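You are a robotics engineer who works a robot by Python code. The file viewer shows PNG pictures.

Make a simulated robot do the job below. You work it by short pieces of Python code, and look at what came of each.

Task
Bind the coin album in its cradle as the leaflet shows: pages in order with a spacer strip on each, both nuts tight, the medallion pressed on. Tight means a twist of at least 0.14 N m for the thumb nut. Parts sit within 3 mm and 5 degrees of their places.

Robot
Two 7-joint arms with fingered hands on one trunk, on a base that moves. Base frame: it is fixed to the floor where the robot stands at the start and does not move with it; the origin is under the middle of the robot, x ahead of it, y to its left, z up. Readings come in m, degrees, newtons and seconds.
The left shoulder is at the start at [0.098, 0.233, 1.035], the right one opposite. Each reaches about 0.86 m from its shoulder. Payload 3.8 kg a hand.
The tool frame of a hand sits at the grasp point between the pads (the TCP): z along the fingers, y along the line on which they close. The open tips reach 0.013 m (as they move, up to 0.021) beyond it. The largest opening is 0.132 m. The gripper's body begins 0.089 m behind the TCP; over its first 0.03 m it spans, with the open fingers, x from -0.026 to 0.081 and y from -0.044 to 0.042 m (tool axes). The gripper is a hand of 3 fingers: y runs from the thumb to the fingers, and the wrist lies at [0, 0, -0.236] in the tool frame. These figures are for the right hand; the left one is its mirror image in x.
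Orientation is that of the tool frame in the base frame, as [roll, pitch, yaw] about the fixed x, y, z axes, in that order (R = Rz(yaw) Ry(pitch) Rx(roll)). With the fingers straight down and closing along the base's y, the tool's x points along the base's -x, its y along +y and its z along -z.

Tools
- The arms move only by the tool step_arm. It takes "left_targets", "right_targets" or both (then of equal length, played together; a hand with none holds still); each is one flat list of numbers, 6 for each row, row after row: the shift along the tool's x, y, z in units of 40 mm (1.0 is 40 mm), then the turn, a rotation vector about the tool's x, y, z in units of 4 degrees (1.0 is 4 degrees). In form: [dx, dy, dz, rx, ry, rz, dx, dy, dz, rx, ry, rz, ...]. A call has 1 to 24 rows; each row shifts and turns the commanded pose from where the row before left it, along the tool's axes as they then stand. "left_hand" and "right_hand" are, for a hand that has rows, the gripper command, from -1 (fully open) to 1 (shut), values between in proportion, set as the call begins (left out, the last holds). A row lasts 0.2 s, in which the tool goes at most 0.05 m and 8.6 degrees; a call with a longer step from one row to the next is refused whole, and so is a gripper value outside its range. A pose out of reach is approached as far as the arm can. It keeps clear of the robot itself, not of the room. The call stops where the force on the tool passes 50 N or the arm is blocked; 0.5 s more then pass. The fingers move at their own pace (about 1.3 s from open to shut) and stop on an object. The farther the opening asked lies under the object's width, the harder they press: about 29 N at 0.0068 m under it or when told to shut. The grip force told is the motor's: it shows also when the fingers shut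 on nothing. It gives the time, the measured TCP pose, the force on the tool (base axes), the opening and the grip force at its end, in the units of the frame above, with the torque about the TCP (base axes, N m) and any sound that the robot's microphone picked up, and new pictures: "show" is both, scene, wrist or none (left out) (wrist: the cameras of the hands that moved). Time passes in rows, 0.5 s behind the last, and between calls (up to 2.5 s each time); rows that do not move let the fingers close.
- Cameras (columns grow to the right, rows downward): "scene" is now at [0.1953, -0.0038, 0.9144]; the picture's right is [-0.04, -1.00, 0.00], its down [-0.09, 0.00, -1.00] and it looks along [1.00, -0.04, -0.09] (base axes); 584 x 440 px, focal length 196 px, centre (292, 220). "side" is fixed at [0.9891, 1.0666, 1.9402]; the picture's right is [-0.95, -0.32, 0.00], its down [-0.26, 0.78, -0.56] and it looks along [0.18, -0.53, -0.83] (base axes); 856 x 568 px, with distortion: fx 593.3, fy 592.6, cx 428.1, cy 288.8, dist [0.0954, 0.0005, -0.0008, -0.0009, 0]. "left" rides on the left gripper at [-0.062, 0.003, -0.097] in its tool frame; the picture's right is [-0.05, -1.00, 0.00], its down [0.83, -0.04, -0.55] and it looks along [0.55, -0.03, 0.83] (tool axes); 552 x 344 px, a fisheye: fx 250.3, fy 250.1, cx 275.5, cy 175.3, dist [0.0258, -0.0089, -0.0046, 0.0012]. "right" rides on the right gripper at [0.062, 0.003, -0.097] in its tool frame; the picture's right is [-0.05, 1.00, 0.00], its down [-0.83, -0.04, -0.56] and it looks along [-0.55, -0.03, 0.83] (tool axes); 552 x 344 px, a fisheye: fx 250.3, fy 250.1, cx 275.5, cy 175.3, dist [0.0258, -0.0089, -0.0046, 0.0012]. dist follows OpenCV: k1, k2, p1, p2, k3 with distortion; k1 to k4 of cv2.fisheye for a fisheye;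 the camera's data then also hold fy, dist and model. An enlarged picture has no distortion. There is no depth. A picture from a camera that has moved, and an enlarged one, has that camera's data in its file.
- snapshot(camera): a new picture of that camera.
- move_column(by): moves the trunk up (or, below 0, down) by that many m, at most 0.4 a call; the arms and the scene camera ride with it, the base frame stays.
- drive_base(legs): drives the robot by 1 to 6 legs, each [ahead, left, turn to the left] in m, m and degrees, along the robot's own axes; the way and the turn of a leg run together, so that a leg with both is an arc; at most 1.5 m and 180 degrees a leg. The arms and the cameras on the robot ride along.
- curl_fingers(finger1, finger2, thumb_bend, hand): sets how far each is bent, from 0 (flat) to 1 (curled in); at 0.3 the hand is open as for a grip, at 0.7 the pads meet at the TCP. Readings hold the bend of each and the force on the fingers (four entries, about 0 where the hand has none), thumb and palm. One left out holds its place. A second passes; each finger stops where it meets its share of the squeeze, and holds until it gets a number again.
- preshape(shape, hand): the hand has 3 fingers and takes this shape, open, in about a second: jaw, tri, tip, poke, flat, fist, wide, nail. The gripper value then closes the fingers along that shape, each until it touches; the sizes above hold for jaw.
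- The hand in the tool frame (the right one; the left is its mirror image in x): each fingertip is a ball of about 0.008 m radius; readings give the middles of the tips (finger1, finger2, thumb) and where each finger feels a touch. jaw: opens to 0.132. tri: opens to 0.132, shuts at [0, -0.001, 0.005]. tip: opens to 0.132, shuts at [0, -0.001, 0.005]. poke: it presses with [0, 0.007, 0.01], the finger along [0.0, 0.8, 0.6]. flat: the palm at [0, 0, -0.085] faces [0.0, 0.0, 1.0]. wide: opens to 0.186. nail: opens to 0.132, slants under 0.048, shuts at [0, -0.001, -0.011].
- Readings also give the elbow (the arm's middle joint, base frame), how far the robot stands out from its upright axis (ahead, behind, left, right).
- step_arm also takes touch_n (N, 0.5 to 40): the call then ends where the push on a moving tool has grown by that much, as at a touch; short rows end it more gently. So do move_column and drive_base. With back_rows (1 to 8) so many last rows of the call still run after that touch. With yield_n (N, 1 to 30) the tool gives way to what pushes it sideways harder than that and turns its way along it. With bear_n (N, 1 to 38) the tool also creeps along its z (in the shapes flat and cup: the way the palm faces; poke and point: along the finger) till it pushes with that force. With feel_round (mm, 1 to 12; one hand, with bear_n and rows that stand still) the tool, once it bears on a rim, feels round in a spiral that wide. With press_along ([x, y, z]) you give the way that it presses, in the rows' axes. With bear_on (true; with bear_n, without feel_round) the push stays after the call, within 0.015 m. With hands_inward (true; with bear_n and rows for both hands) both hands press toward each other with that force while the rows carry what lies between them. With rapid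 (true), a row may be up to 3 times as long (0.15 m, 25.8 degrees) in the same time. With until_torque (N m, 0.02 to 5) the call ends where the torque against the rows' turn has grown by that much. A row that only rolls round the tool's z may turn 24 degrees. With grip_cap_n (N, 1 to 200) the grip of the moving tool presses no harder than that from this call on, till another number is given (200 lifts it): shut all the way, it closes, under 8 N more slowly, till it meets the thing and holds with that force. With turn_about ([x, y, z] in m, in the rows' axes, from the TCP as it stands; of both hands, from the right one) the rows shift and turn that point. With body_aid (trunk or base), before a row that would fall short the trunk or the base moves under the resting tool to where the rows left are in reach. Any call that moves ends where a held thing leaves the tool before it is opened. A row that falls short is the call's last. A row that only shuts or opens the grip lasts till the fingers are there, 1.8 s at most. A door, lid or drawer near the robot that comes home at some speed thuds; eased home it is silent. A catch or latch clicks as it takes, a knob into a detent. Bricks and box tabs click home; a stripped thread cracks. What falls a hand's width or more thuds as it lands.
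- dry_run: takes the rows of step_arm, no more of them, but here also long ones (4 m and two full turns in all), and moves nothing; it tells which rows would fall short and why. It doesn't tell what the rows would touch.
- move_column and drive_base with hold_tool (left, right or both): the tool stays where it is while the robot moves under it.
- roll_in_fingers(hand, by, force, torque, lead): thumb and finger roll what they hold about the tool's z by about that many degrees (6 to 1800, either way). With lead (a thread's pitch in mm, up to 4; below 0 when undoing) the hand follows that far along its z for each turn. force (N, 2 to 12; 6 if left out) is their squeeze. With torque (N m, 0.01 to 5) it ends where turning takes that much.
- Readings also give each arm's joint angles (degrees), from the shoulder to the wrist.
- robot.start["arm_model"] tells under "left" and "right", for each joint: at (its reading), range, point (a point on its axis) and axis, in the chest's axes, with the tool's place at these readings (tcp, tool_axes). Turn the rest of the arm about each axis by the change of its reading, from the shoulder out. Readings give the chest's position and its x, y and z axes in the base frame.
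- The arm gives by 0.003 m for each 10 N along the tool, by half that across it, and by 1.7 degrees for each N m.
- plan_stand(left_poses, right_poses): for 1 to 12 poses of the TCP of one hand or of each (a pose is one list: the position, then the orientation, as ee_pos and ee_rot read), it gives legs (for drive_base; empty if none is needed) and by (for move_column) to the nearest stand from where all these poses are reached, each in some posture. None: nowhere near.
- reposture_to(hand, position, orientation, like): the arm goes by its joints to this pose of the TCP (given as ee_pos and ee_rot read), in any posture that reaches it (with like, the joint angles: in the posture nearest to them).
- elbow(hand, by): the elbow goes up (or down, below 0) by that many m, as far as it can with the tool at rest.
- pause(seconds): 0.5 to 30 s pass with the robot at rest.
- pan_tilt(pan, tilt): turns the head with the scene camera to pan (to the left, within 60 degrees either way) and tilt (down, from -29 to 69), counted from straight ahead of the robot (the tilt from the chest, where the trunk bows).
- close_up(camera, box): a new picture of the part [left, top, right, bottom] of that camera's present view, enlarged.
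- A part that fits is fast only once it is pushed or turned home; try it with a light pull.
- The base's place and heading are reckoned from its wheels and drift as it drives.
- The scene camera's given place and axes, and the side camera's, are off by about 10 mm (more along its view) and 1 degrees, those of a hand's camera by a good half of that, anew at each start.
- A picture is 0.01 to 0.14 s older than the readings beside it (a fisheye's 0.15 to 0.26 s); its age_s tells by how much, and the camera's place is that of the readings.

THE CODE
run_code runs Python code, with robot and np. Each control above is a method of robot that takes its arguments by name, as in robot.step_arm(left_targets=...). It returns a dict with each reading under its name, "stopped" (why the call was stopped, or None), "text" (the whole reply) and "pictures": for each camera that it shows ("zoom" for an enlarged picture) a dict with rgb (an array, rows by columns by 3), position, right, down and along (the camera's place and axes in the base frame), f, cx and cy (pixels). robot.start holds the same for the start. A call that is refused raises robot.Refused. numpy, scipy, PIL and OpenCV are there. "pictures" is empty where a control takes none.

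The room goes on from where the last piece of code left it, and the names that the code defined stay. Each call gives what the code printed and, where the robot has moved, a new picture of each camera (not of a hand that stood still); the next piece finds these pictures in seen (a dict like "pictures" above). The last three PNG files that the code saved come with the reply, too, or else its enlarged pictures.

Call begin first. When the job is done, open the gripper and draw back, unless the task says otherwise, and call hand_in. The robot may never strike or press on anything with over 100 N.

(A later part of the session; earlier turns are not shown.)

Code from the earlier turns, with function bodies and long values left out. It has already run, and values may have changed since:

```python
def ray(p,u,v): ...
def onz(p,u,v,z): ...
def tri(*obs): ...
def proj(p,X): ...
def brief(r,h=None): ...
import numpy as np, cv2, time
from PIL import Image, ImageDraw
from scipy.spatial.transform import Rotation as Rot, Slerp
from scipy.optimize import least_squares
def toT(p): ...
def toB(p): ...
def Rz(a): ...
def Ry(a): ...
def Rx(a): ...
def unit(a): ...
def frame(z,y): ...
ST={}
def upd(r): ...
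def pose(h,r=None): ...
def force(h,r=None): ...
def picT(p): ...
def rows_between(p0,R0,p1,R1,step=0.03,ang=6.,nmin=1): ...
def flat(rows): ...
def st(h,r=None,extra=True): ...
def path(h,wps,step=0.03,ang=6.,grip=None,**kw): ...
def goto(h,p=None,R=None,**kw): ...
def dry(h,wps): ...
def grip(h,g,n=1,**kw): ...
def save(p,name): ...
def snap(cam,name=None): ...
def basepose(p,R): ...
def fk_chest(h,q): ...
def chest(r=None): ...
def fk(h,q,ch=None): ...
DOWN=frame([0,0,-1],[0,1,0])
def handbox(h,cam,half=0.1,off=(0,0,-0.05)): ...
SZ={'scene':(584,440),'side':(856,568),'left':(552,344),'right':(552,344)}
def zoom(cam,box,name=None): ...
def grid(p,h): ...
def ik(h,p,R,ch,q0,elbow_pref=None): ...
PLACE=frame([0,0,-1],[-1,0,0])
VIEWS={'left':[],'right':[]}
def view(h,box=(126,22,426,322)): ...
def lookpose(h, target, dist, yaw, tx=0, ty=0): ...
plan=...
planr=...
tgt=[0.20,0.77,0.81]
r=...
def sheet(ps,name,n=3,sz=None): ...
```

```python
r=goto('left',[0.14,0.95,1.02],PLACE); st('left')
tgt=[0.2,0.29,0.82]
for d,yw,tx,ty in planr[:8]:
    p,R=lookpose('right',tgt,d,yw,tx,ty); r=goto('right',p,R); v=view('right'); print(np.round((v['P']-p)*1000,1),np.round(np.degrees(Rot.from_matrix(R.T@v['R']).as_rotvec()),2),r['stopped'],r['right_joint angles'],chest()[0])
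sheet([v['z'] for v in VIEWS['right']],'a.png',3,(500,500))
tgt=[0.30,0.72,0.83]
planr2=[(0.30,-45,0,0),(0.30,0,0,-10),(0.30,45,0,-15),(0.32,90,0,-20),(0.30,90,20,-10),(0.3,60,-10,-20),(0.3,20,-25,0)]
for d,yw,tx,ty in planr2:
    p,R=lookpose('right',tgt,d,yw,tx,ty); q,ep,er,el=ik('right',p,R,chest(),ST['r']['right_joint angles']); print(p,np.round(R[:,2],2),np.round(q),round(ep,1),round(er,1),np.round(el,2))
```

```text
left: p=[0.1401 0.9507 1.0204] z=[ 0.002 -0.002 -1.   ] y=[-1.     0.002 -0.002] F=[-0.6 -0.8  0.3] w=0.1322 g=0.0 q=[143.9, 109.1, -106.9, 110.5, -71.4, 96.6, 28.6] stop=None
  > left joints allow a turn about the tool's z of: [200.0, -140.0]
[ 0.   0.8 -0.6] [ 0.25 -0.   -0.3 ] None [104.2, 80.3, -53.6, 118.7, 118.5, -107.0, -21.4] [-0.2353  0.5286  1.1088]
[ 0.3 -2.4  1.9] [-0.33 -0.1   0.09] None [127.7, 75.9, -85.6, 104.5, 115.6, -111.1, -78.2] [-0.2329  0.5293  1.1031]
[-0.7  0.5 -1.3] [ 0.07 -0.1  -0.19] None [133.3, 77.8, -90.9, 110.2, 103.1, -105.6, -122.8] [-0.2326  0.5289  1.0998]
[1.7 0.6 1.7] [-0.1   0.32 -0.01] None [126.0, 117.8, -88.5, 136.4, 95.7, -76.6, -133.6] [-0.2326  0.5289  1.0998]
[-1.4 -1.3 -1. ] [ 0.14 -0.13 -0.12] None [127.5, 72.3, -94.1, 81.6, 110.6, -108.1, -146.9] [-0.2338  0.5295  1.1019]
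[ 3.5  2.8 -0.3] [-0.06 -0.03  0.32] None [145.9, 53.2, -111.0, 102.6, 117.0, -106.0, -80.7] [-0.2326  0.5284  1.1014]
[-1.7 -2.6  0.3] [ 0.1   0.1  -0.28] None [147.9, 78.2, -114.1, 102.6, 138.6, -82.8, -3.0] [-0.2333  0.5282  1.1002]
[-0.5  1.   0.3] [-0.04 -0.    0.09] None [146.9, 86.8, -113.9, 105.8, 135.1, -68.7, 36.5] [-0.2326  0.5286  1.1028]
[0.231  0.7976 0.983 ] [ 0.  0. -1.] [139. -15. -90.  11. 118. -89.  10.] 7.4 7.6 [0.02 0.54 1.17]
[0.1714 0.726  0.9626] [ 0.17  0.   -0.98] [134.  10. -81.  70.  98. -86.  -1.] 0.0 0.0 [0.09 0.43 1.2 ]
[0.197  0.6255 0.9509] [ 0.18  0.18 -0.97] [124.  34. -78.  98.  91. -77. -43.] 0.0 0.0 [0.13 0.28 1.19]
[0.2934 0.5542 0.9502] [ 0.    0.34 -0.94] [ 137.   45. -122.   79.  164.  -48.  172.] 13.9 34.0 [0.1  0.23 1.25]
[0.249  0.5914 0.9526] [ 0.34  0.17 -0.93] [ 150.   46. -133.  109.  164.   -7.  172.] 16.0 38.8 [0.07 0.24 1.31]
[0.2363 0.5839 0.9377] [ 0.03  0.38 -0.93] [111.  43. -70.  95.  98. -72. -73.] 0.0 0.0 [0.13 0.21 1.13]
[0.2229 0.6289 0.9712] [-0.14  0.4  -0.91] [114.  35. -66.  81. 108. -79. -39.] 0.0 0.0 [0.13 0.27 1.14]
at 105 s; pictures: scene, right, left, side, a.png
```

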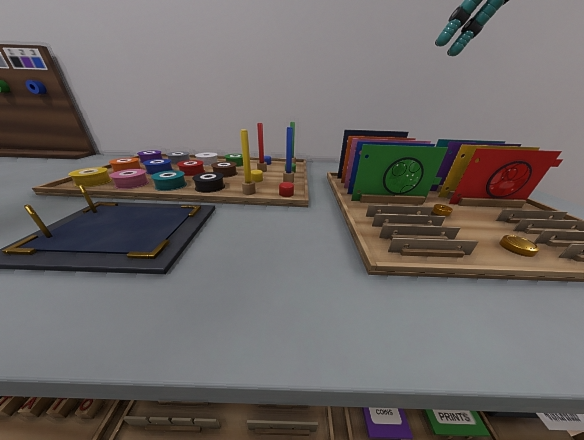

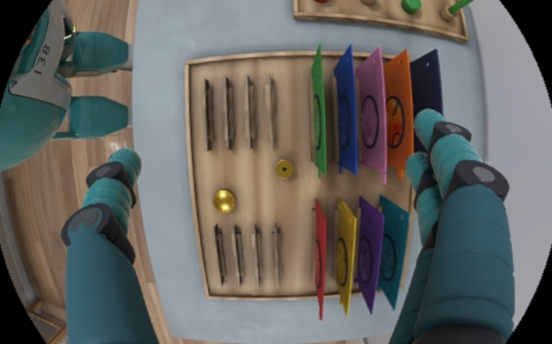

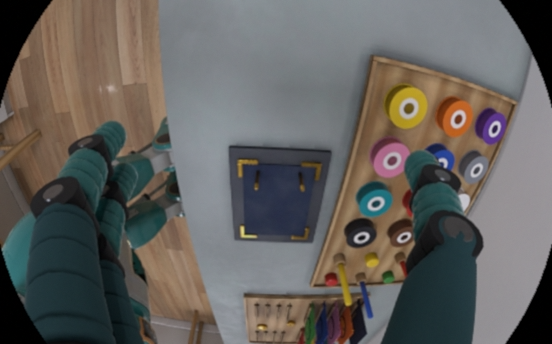

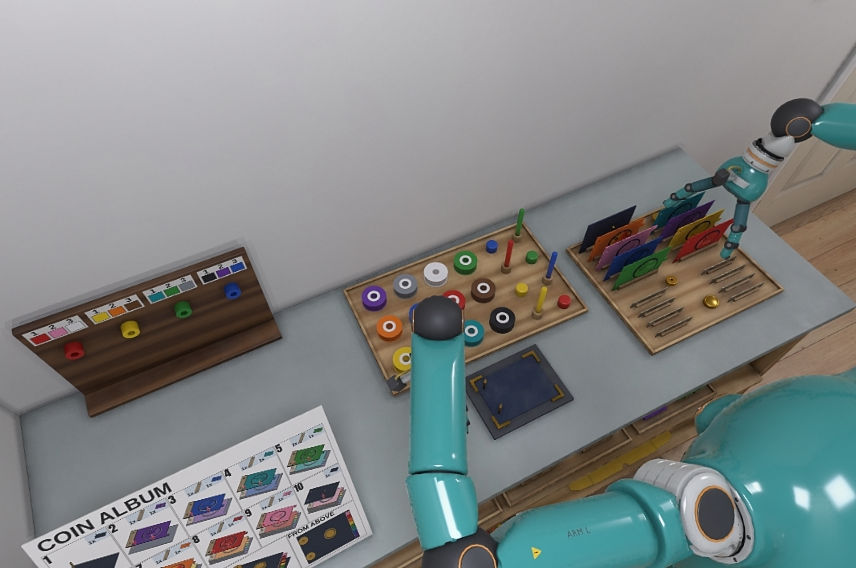

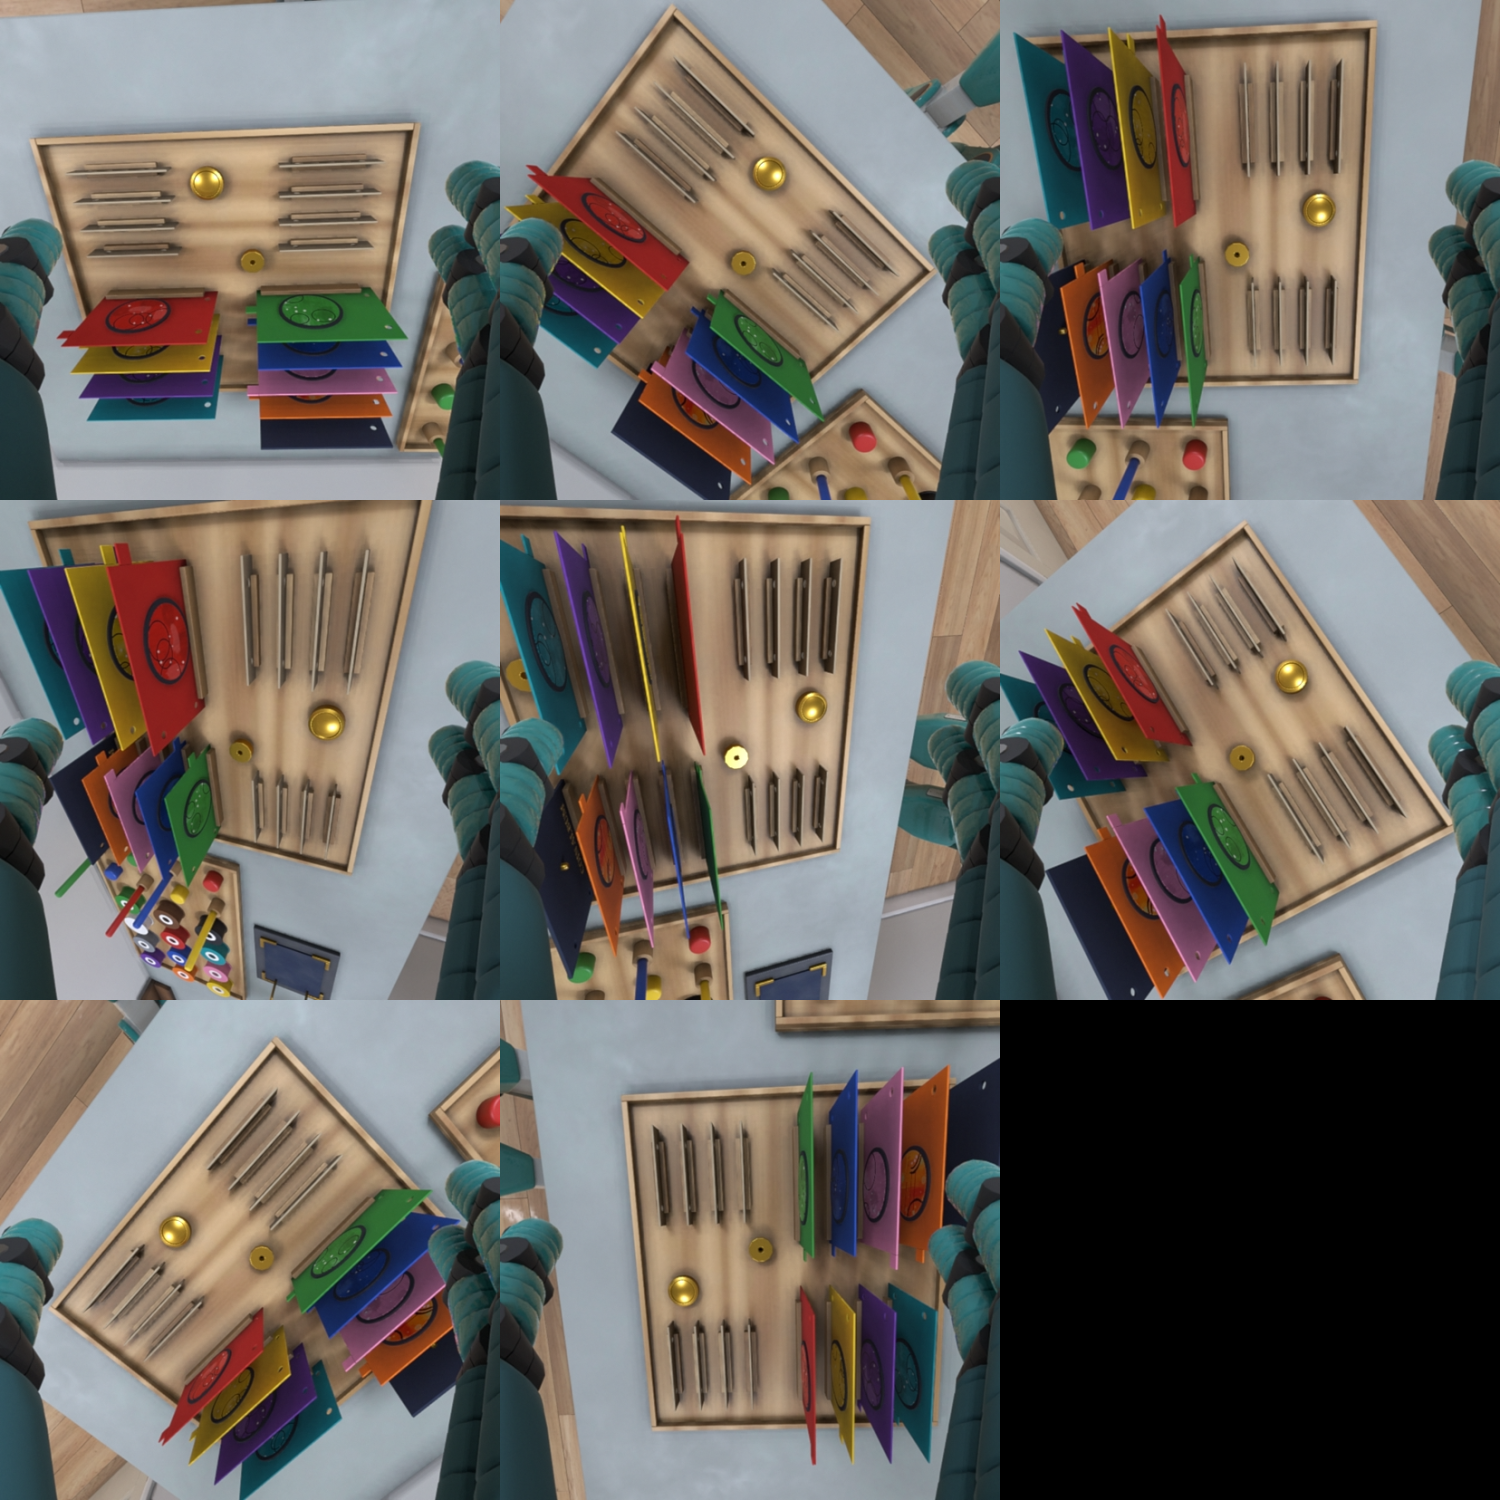

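```python
tgt=[0.30,0.72,0.83]
planr2=[(0.34,0,0,-10),(0.36,45,0,-15),(0.37,75,0,-5),(0.37,70,15,-20),(0.34,20,-25,0),(0.34,-30,-25,0),(0.34,-10,-15,-25),(0.35,10,-20,20)]
ok=[]
for d,yw,tx,ty in planr2:
    p,R=lookpose('right',tgt,d,yw,tx,ty); q,ep,er,el=ik('right',p,R,chest(),[120,40,-80,90,100,-80,-20-yw]); print(p,np.round(R[:,2],2),np.round(q),round(ep,1),round(er,1),np.round(el,2))
    if ep<0.5 and er<0.5 and p[2]>0.975: ok.append((p,R))
r=goto('right',[0.15,0.45,1.05],DOWN)
VIEWS['right_tray']=VIEWS['right']; VIEWS['right']=[]
for p,R in ok:
    r=goto('right',p,R); v=view('right'); print(np.round((v['P']-p)*1000,1),np.round(np.degrees(Rot.from_matrix(R.T@v['R']).as_rotvec()),2),r['stopped'],r['right_joint angles'])
r=goto('right',[0.15,0.40,1.05],DOWN)
sheet([v['z'] for v in VIEWS['right']],'a.png',4,(400,400))
```

```text
[0.1438 0.7272 0.9916] [ 0.17  0.   -0.98] [137.  11. -79.  74. 101. -88.   3.] 0.0 0.0 [0.09 0.43 1.22]
[0.1639 0.595  0.9906] [ 0.18  0.18 -0.97] [127.  41. -75. 108.  96. -79. -39.] 0.0 0.0 [0.12 0.25 1.21]
[0.2507 0.5674 1.0281] [ 0.02  0.08 -1.  ] [130.  37. -79.  77. 109. -90. -95.] 0.0 0.0 [0.12 0.28 1.23]
[0.1857 0.5424 0.9727] [ 0.35  0.24 -0.91] [122.  52. -76. 121.  82. -75. -63.] 0.0 0.0 [0.11 0.19 1.2 ]
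[0.2065 0.6092 1.0019] [-0.14  0.4  -0.91] [116.  39. -65.  87. 111. -81. -36.] 0.0 0.0 [0.13 0.24 1.16]
[0.155  0.7204 1.0019] [ 0.21  0.37 -0.91] [126.  25. -70.  96.  87. -75.  41.] 0.0 0.0 [0.13 0.34 1.19]
[0.1063 0.7309 0.9436] [ 0.46  0.16 -0.88] [135.  12. -82. 101.  76. -82.  44.] 0.0 0.0 [0.1  0.42 1.21]
[0.2564 0.6404 1.0466] [-0.39  0.26 -0.88] [ 130.    7.  -62.   13.  112. -112.  -60.] 0.0 0.0 [0.09 0.44 1.19]
[ 0.6 -0.8 -2.9] [-0.   0.2  0. ] None [149.6, 11.1, -96.0, 74.0, 119.1, -75.0, -2.3]
[1.4 1.2 4.1] [ 0.27 -0.2  -0.1 ] None [143.3, 42.4, -94.1, 107.7, 107.5, -64.0, -42.7]
[-1.9  0.3 -1.4] [-0.2  0.3  0. ] None [135.9, 37.3, -88.0, 77.3, 116.7, -84.9, -97.9]
[-1.3 -1.3  0.6] [ 0.2  -0.28 -0.35] None [132.2, 43.2, -90.5, 87.5, 130.0, -65.4, -45.3]
[2.2 2.  1.7] [ 0.1   0.45 -0.01] None [155.3, 26.0, -105.9, 95.3, 119.7, -42.5, 31.5]
[-1.5 -2.  -1.9] [-0.35 -0.27  0.3 ] None [132.1, 13.2, -84.6, 24.5, 135.4, -105.7, -57.1]
at 127 s; pictures: scene, right, side, a.png
```

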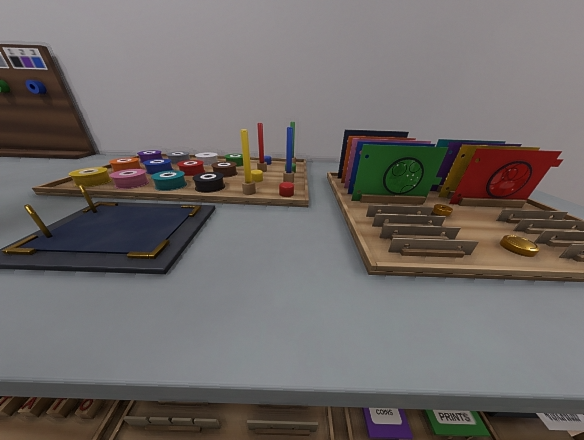

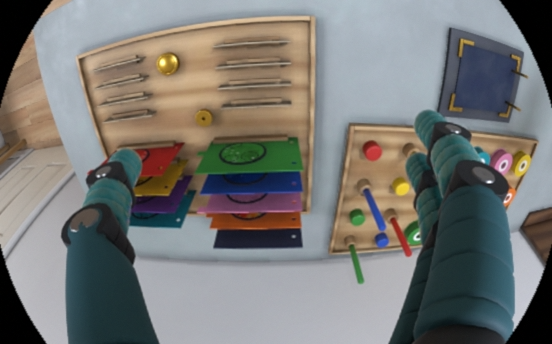

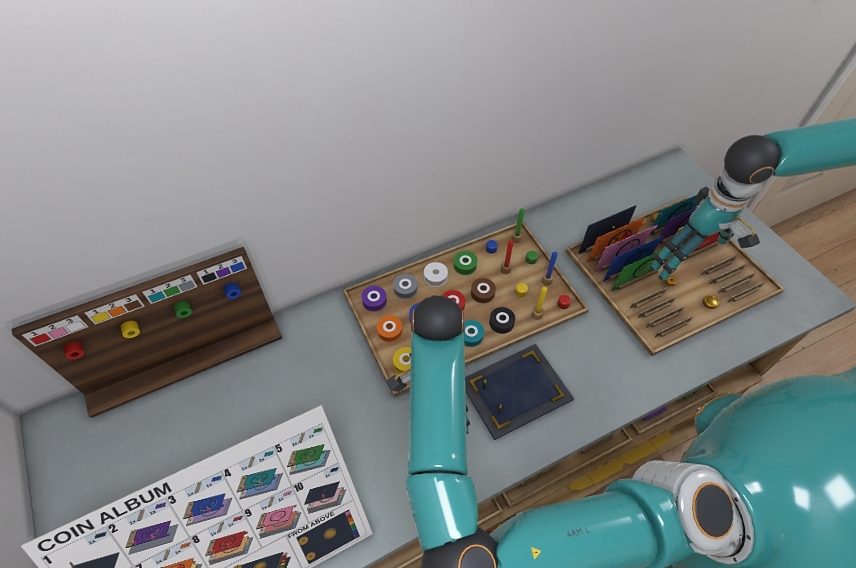

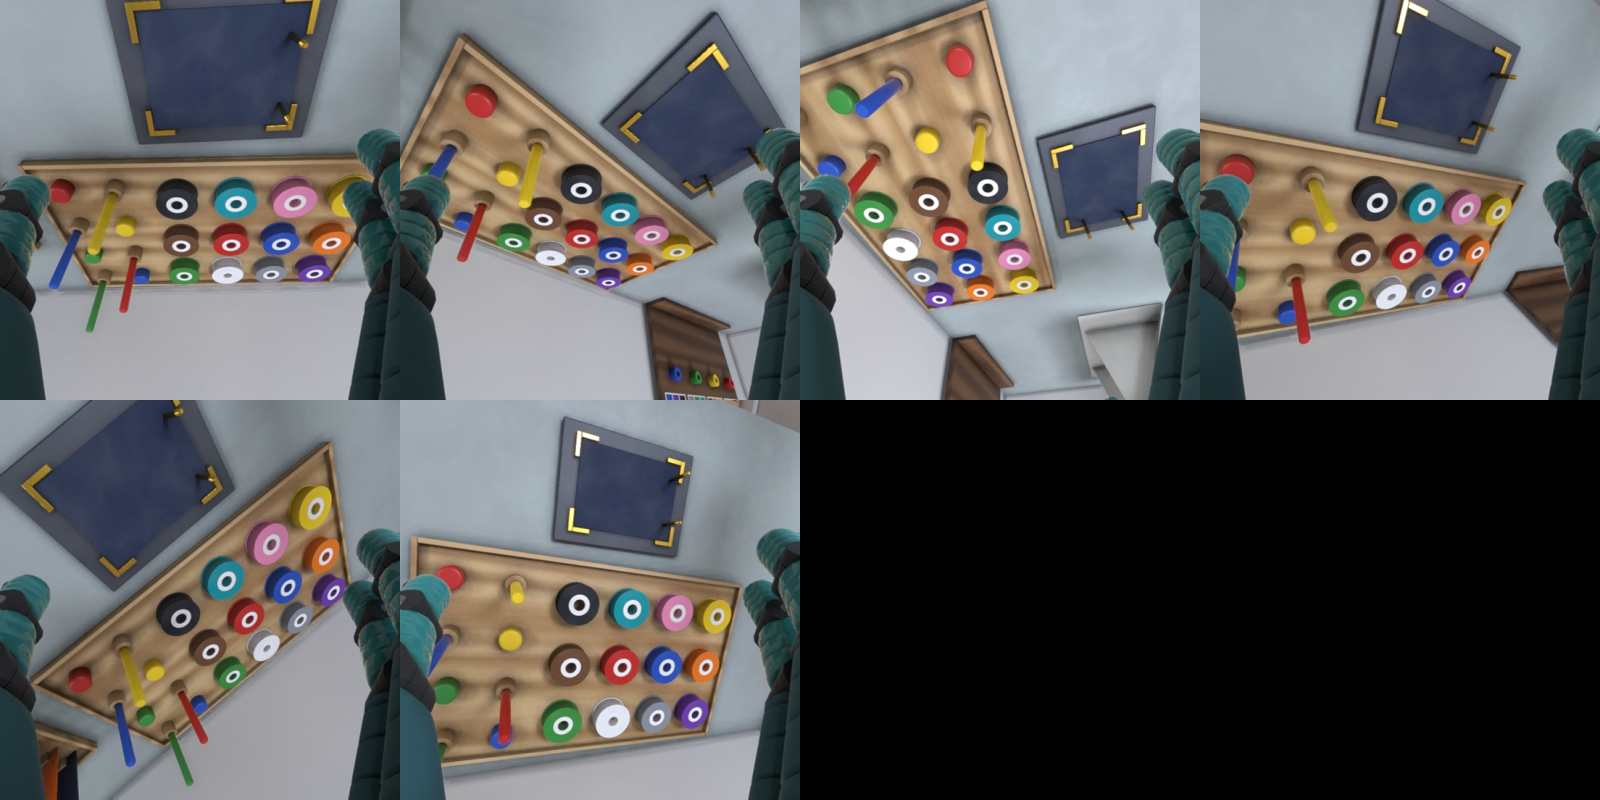

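```python
CAL={'left':np.zeros(6),'right':np.zeros(6),'scene':np.zeros(6),'side':np.zeros(6)}
def corr(p,c):
    Rc=np.stack([p['right'],p['down'],p['along']],1); U,_,Vt=np.linalg.svd(Rc); Rc=U@Vt
    q=dict(p); q['position']=p['position']+Rc@c[:3]; R2=Rc@Rot.from_rotvec(c[3:]).as_matrix()
    q['right'],q['down'],q['along']=R2.T; return q
def rect(p,o,ex,ey,W,H,res):
    # image of a plane: pixel (i,j) -> o+ex*i*res+ey*j*res
    i,j=np.meshgrid(np.arange(W),np.arange(H))
    X=np.array(o)+i.reshape(-1,1)*res*np.array(ex)+j.reshape(-1,1)*res*np.array(ey)
    uv=proj(p,X); uv[(X-p['position'])@p['along']<0]=-10; uv=uv.astype(np.float32).reshape(H,W,2)
    return cv2.remap(p['rgb'],uv[...,0]-PO,uv[...,1]-PO,cv2.INTER_CUBIC)
PO=0.0
def circfit(pts):
    A=np.c_[2*pts,np.ones(len(pts))]; s=np.linalg.lstsq(A,(pts**2).sum(1),rcond=None)[0]
    r=np.sqrt(s[2]+s[0]**2+s[1]**2); return s[:2],r,np.std(np.linalg.norm(pts-s[:2],axis=1))
def rings(p,z):
    res=0.0004;o=np.array([0.50,1.0,z]);ex=np.array([0,-1,0]);ey=np.array([-1,0,0])
    im=rect(p,o,ex,ey,1000,750,res); g=im.min(2).astype(np.float32); g=cv2.GaussianBlur(g,(0,0),1)
    out=[]
    for th in(130,150,170,110):
        cs,hi=cv2.findContours((g>th).astype(np.uint8),cv2.RETR_CCOMP,cv2.CHAIN_APPROX_NONE)
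        for k,c in enumerate(cs):
            if hi[0][k][3]>=0 or len(c)<100: continue
            cc,rr,sd=circfit(c[:,0].astype(float))
            if 0.009<rr*res<0.016 and sd<1.0:
                X=o+ex*cc[0]*res+ey*cc[1]*res
                if all(np.linalg.norm(X-x[0])>0.01 for x in out): out.append((X,rr*res))
    return out
def solve_cal():
    obs=[];pts=[]
    for h in('left','right'):
        for k,v in enumerate(VIEWS[h]):
            p=corr(v['z'],CAL[h])
            for X,rr in rings(p,ZS):
                uv=proj(p,X)[0]; d=[np.linalg.norm(X-x) for x in pts]
                if d and min(d)<0.028: i=int(np.argmin(d))
                else: pts.append(X); i=len(pts)-1
                obs.append((h,k,i,uv))
    def f(x):
        c={'left':x[:6],'right':x[6:12]}; P=np.c_[x[13:].reshape(-1,2),np.full(len(pts),x[12])]
        return np.concatenate([proj(corr(VIEWS[h][k]['z'],c[h]),P[i])[0]-uv for h,k,i,uv in obs]+[x[:12]*10])
    s=least_squares(f,np.r_[CAL['left'],CAL['right'],ZS,np.array(pts)[:,:2].ravel()],loss='soft_l1',x_scale=0.01)
    return s,obs,f(s.x)[:-12].reshape(-1,2)
ZS=0.825
for it in range(2):
    s,obs,e=solve_cal(); CAL['left']=s.x[:6];CAL['right']=s.x[6:12];ZS=s.x[12]
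    print(len(obs),'rms',np.sqrt((e**2).mean()),ZS); 
    for h in('left','right'): print(h,CAL[h][:3]*1000,np.degrees(CAL[h][3:]))
print(s.x[13:].reshape(-1,2))
for h in('left','right'):
    for k in range(len(VIEWS[h])):
        m=[i for i,o in enumerate(obs) if o[0]==h and o[1]==k]; print(h,k,len(m),e[m].mean(0),e[m].std(0))
print(np.sqrt(np.diag(np.linalg.inv(s.jac.T@s.jac)))[:13]*1000*np.sqrt((e**2).mean()))
```

```text
91 rms 0.555504398311178 0.8275397851509989
left [ 7.3029  0.022  12.2391] [-0.4218 -1.0372  0.9139]
right [ 2.0339  4.6033 10.7727] [ 0.1593 -0.4096  0.7531]
95 rms 0.5469883265110249 0.8275276993407108
left [ 7.3097  0.1061 12.3245] [-0.4034 -1.0338  0.8947]
right [ 2.0491  4.5155 10.772 ] [ 0.1466 -0.4077  0.7369]
[[0.3074 0.769 ]
 [0.3113 0.8469]
 [0.3154 0.9251]
 [0.3036 0.691 ]
 [0.3949 0.7645]
 [0.3913 0.6867]
 [0.3991 0.8426]
 [0.4792 0.6822]
 [0.4033 0.9206]
 [0.486  0.8377]]
left 0 4 [-0.3695 -0.4074] [0.5013 0.1595]
left 1 3 [-0.2538 -0.8068] [0.052  0.1366]
left 2 4 [-0.1195  0.0974] [0.2127 0.3492]
left 3 6 [-0.9085  0.1314] [0.6114 0.1302]
left 4 3 [ 0.7763 -0.5956] [0.0855 0.0245]
left 5 6 [0.0316 0.2559] [0.181  0.4149]
left 6 4 [ 0.2817 -0.5393] [0.7272 0.3396]
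left 7 5 [0.7773 0.3939] [0.4462 0.491 ]
left 8 4 [0.2192 1.1912] [0.5412 0.1306]
right 0 9 [-0.003   0.2268] [0.0733 0.2375]
right 1 10 [0.0753 0.528 ] [0.1261 0.1051]
right 2 9 [-0.0317  0.1044] [0.1723 0.0574]
right 3 9 [-0.3431 -1.06  ] [0.1452 0.1874]
right 4 10 [0.4697 0.3207] [0.1381 0.1096]
right 5 9 [-0.2017 -0.4568] [0.1559 0.1653]
[0.6763 0.4331 0.7071 1.3597 2.2344 1.9064 0.8183 0.8884 1.2051 2.0872 2.0426 2.1801 0.2364]
at 127 s; pictures: none, as the robot has not moved
```

```python
def Z(cam,box,name=None): 
    p=corr(zoom(cam,box,name),CAL[cam]); return p
def SN(cam,name=None): return corr(snap(cam,name),CAL[cam])
def zoomat(cam,X,half,name=None):
    s=SN(cam); uv=proj(s,X)[0]; k=s['f']*half/np.linalg.norm(np.array(X)-s['position']); W,H=SZ[cam]
    k=min(k,H/2-1); ax=1 if cam in('left','right') else W/H
    uv=np.clip(uv,[k*ax,k],[W-k*ax,H-k])
    return Z(cam,[uv[0]-k*ax,uv[1]-k,uv[0]+k*ax,uv[1]+k],name)
def tips(h,r=None):
    r=r or ST['r']; P,R=pose(h,r); return np.array(r[h+'_fingertips'])@R.T+P
def drawball(d,p,X,rad,col=(255,0,0)):
    n=unit(X-p['position']); a=unit(np.cross(n,[0.3,0.5,0.8])); b=np.cross(n,a); t=np.linspace(0,2*np.pi,40)[:,None]
    d.line([tuple(x) for x in proj(p,X+rad*(np.cos(t)*a+np.sin(t)*b))],fill=col)
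ims=[]
for h in('left','right'):
    r=grip(h,0.85,2); r=upd(robot.pause(seconds=0.5)); p=zoomat(h,pose(h)[0],0.04); im=Image.fromarray(p['rgb']); d=ImageDraw.Draw(im)
    for X in tips(h): drawball(d,p,X,0.008)
    ims.append(im); print(r[h+'_fingertips'])
sheet(ims,'a.png',2)
def topview(p,u0,u1,v0,v1,z,res,g=0.01,lab=True):
    W=int((v1-v0)/res);H=int((u1-u0)/res); im=Image.fromarray(rect(p,[u1,v1,z],[0,-1,0],[-1,0,0],W,H,res)); d=ImageDraw.Draw(im)
    if g:
        for u in np.arange(np.ceil(u0/g)*g,u1,g): y=(u1-u)/res; d.line([0,y,8,y],fill=(255,255,0)); d.text((10,y-5),f'{u:.3f}',fill=(255,255,0))
        for v in np.arange(np.ceil(v0/g)*g,v1,g): x=(v1-v)/res; d.line([x,0,x,8],fill=(255,255,0)); d.text((x-10,10),f'{v:.2f}',fill=(255,255,0))
    return im
VL=[corr(v['z'],CAL['left']) for v in VIEWS['left']]; VR=[corr(v['z'],CAL['right']) for v in VIEWS['right_tray']]
sheet([topview(VL[k],0.06,0.25,0.66,0.88,0.805,0.0003,0.02) for k in(0,3,4,6)],'b.png',2)
```

```text
[[-0.0121, 0.0122, 0.0054], [0.0118, 0.0123, 0.0052], [0.0006, -0.0146, 0.0038]]
[[0.0117, 0.013, 0.0052], [-0.0117, 0.0138, 0.0049], [-0.0001, -0.014, 0.0043]]
at 134 s; pictures: scene, right, left, side, a.png, b.png
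```

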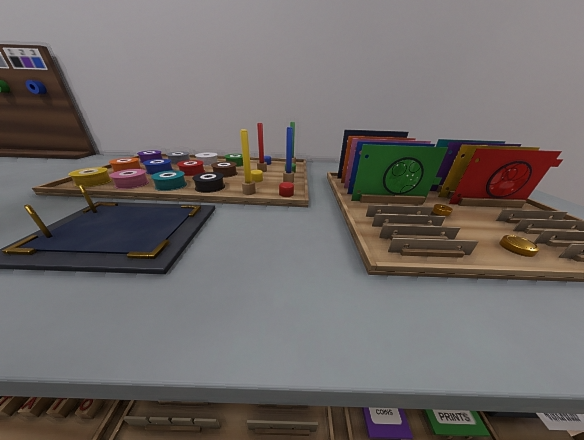

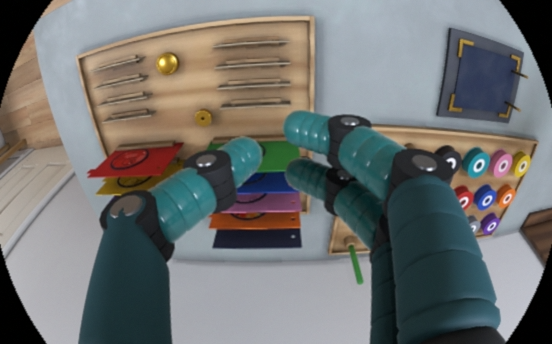

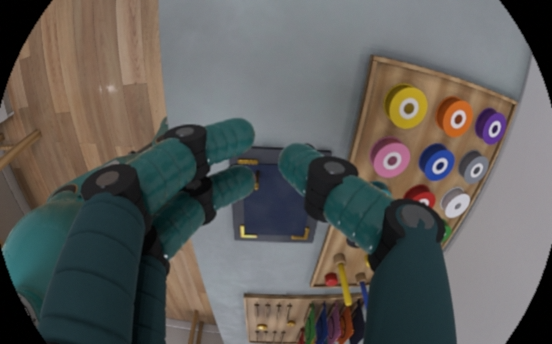

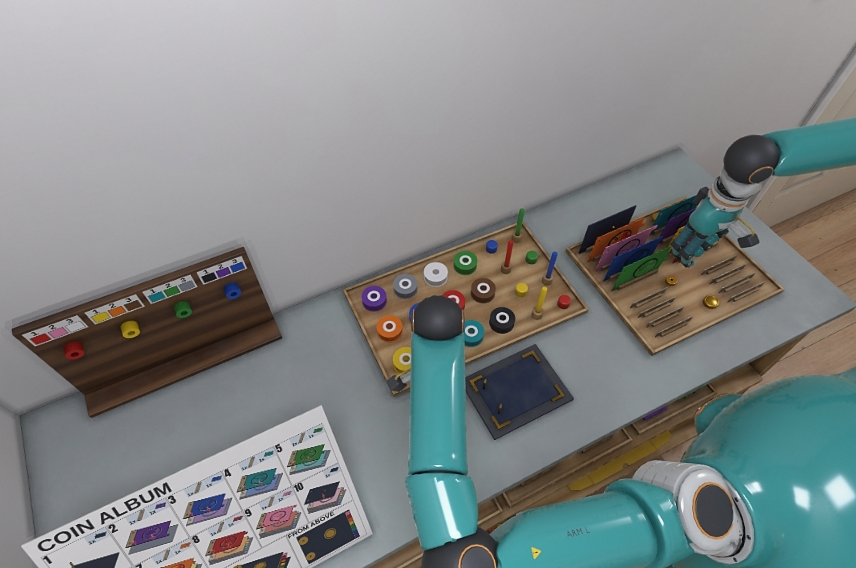

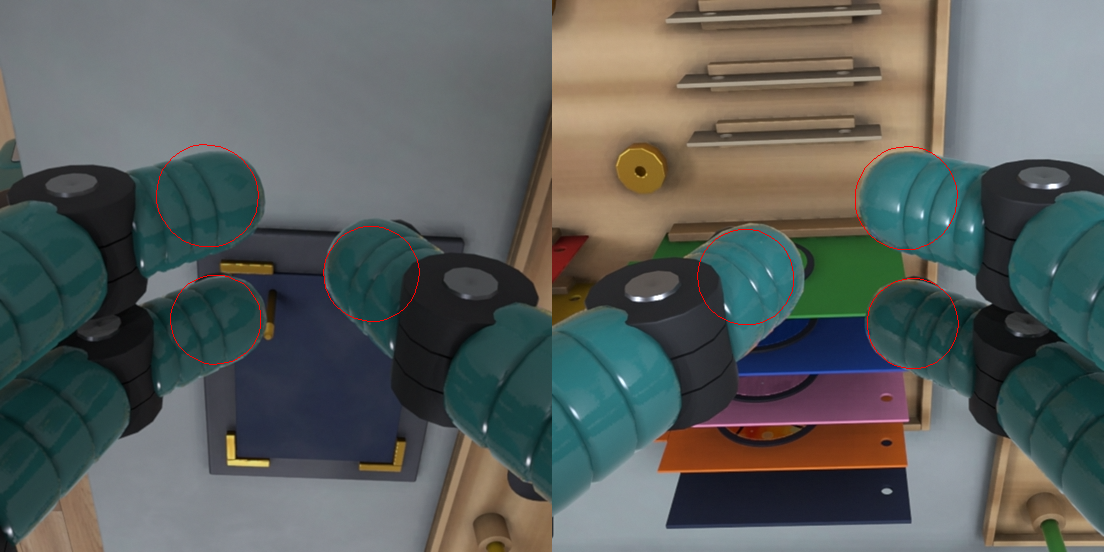

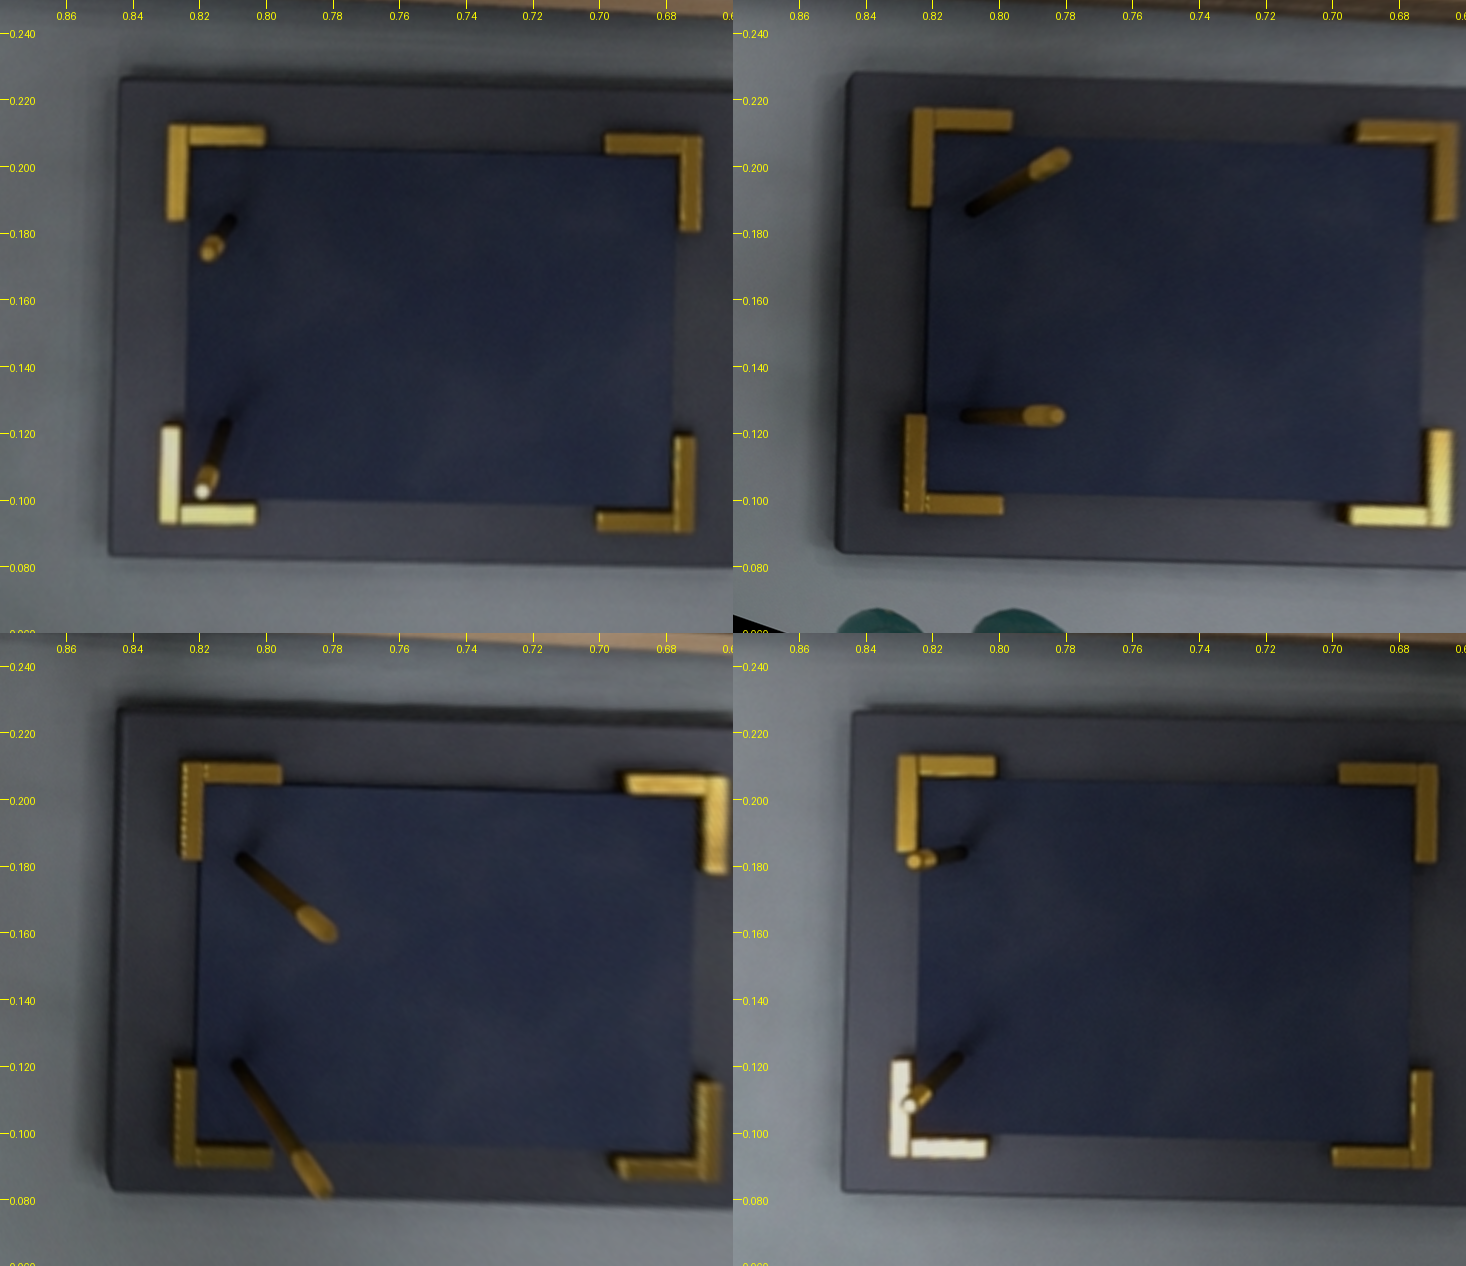

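```python
def trip(obs):  # (picture, 3D point on its ray)
    return tri(*[(p,*proj(p,X)[0]) for p,X in obs])
def tv(x,y,u1=0.25,v1=0.88,z=0.805,res=0.0003): return [u1-y*res,v1-x*res,z]
print('far tip',trip([(VL[0],tv(208,253)),(VL[3],tv(329,157)),(VL[6],tv(181,228))]))
print('near tip',trip([(VL[0],tv(202,491)),(VL[3],tv(324,415)),(VL[6],tv(176,472))]))
print('far base',trip([(VL[0],tv(231,219)),(VL[3],tv(238,211)),(VL[4],tv(241,225)),(VL[6],tv(229,221))]))
print('near base',trip([(VL[0],tv(226,424)),(VL[3],tv(233,415)),(VL[4],tv(237,431)),(VL[6],tv(225,425))]))
print('bracket top',trip([(VL[0],tv(167,125)),(VL[3],tv(179,108)),(VL[4],tv(181,130)),(VL[6],tv(165,122))]))
print('base corner',trip([(VL[0],tv(119,80)),(VL[3],tv(117,74)),(VL[6],tv(119,79))]))
sheet([topview(VR[k],0.22,0.42,0.10,0.46,0.91,0.0004,0.02) for k in(0,2,4,7)],'a.png',2)
sheet([topview(VR[k],0.08,0.24,0.12,0.46,0.82,0.0004,0.02) for k in(0,2,4,7)],'b.png',2)
```

```text
far tip (array([0.1851, 0.8106, 0.8512]), [0.0004, 0.0007, 0.0004])
near tip (array([0.125 , 0.8119, 0.8513]), [0.0002, 0.0006, 0.0006])
far base (array([0.1848, 0.8103, 0.8095]), [0.0004, 0.0009, 0.0004, 0.0008])
near base (array([0.1246, 0.8116, 0.8097]), [0.0001, 0.0012, 0.0004, 0.0008])
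bracket top (array([0.2135, 0.8287, 0.8121]), [0.0003, 0.0012, 0.0003, 0.0007])
base corner (array([0.2266, 0.8445, 0.8055]), [0.0006, 0.0011, 0.0005])
at 134 s; pictures: a.png, b.png
```

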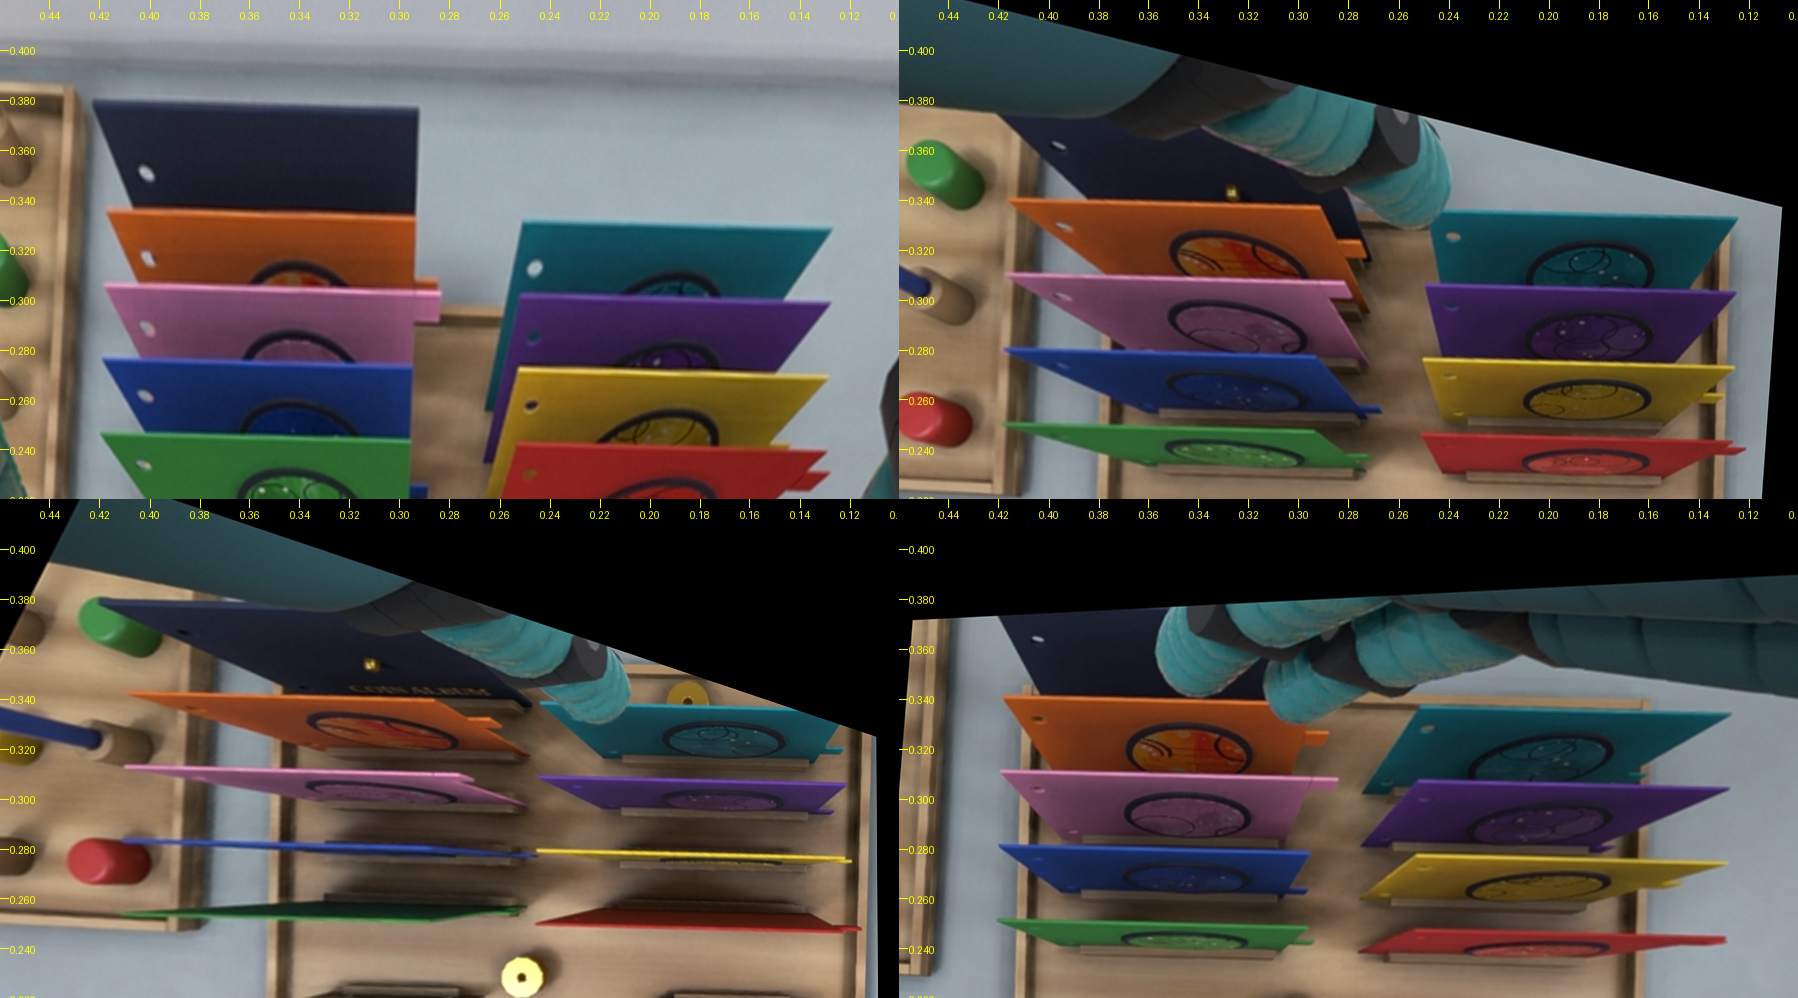

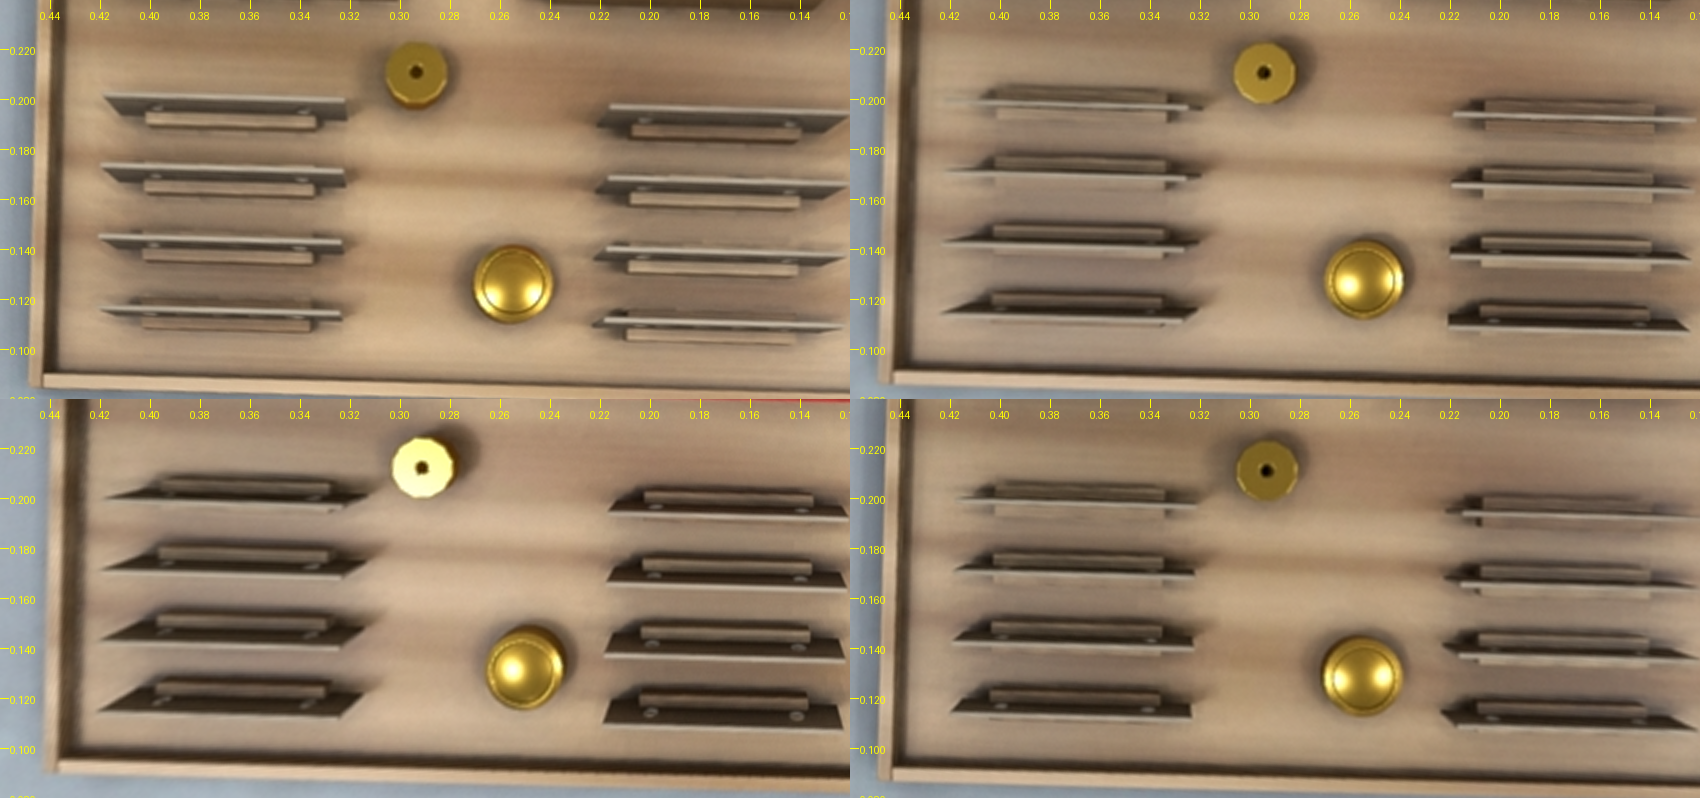

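```python
def T4(pts,u1,v1,z,res=0.0004):
    return trip([(VR[k],tv(*xy,u1,v1,z,res)) for k,xy in zip((0,2,4,7),pts) if xy])
pg={'greenL':[(101,433),(105,424),(124,414),(98,420)],'greenR':[(411,438),(416,430),(433,421),(408,426)],
'blueL':[(103,359),(106,349),(124,341),(100,346)],'blueR':[(412,365),(416,356),None,(410,353)],
'pinkL':[(104,285),(108,274),(125,267),(102,272)],'orangeL':[(107,210),(110,199),(128,192),(103,197)],'orangeR':[(416,216),(422,206),(440,200),None],
'redL':[(516,443),(523,433),(536,424),(516,430)],'redR':[(826,451),(833,442),None,None],
'yellowL':[(518,368),(525,359),(537,351),(518,355)],'yellowR':[(829,376),(835,367),(845,360),(828,364)],
'purpleL':[(520,294),(527,284),(539,276),(519,281)],'purpleR':[(831,303),(837,293),(847,285),(830,289)],
'tealL':[(523,221),None,(541,203),(521,207)],'tealR':[(832,229),(838,218),None,(831,215)]}
for k,v in pg.items(): print(k,T4(v,0.42,0.46,0.91))
sp={'L1L':[(101,310),(92,312),(98,311),(101,312)],'L1R':[(342,316),(333,320),(341,317),(342,317)],'L3L':[(101,165),None,(101,170),(105,170)],
'R1L':[(605,319),(599,325),(604,327),(607,327)],'R4L':[(610,105),(604,114),(608,114),(614,112)],
'nut':[(416,72),(414,73),(422,68),(417,72)],'med':[(513,285),(514,280),(524,272),(512,278)]}
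for k,v in sp.items(): print(k,T4(v,0.24,0.46,0.82))
sc=SN('scene')
z=zoomat('scene',[0.14,0.37,0.815],0.045,'a.png'); z=zoomat('scene',[0.25,0.36,0.86],0.06,'b.png'); z=zoomat('scene',[0.14,0.81,0.83],0.04,'c.png')
```

```text
greenL (array([0.2537, 0.4247, 0.9004]), [0.0007, 0.0016, 0.0014, 0.0002])
greenR (array([0.2512, 0.2952, 0.9002]), [0.0011, 0.0016, 0.0019, 0.0001])
blueL (array([0.2844, 0.4237, 0.9009]), [0.0004, 0.0015, 0.0012, 0.0003])
blueR (array([0.2802, 0.2952, 0.9038]), [0.0004, 0.0004, 0.0004])
pinkL (array([0.3155, 0.4232, 0.9008]), [0.0004, 0.0013, 0.0011, 0.0005])
orangeL (array([0.347 , 0.4226, 0.9004]), [0.0006, 0.0015, 0.0012, 0.0003])
orangeR (array([0.3452, 0.293 , 0.899 ]), [0.0012, 0.0016, 0.002])
redL (array([0.2497, 0.2509, 0.9005]), [0.0008, 0.0012, 0.0012, 0.0006])
redR (array([0.245 , 0.1239, 0.903 ]), [0.0001, 0.0001])
yellowL (array([0.2805, 0.2502, 0.901 ]), [0.0008, 0.0011, 0.0012, 0.0006])
yellowR (array([0.2768, 0.1213, 0.9015]), [0.0006, 0.0009, 0.0011, 0.0001])
purpleL (array([0.3119, 0.2494, 0.9004]), [0.0007, 0.001, 0.001, 0.0005])
purpleR (array([0.308 , 0.1201, 0.9009]), [0.0003, 0.001, 0.0009, 0.0003])
tealL (array([0.3429, 0.2481, 0.9001]), [0.0006, 0.0005, 0.0002])
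tealR (array([0.3378, 0.1211, 0.9024]), [0.0003, 0.0004, 0.0003])
L1L (array([0.1161, 0.4194, 0.8225]), [0.0008, 0.0018, 0.0009, 0.0005])
L1R (array([0.1134, 0.3238, 0.822 ]), [0.0007, 0.0024, 0.0012, 0.0006])
L3L (array([0.1727, 0.4177, 0.8228]), [0.0008, 0.0004, 0.0006])
R1L (array([0.1112, 0.219 , 0.8243]), [0.0006, 0.0014, 0.0014, 0.0007])
R4L (array([0.1953, 0.2171, 0.8252]), [0.0007, 0.0017, 0.0012, 0.0007])
nut (array([0.2116, 0.2934, 0.8177]), [0.0005, 0.0016, 0.0013, 0.0007])
med (array([0.127 , 0.2537, 0.8123]), [0.0003, 0.0015, 0.0011, 0.0005])
at 134 s; pictures: a.png, b.png, c.png
```

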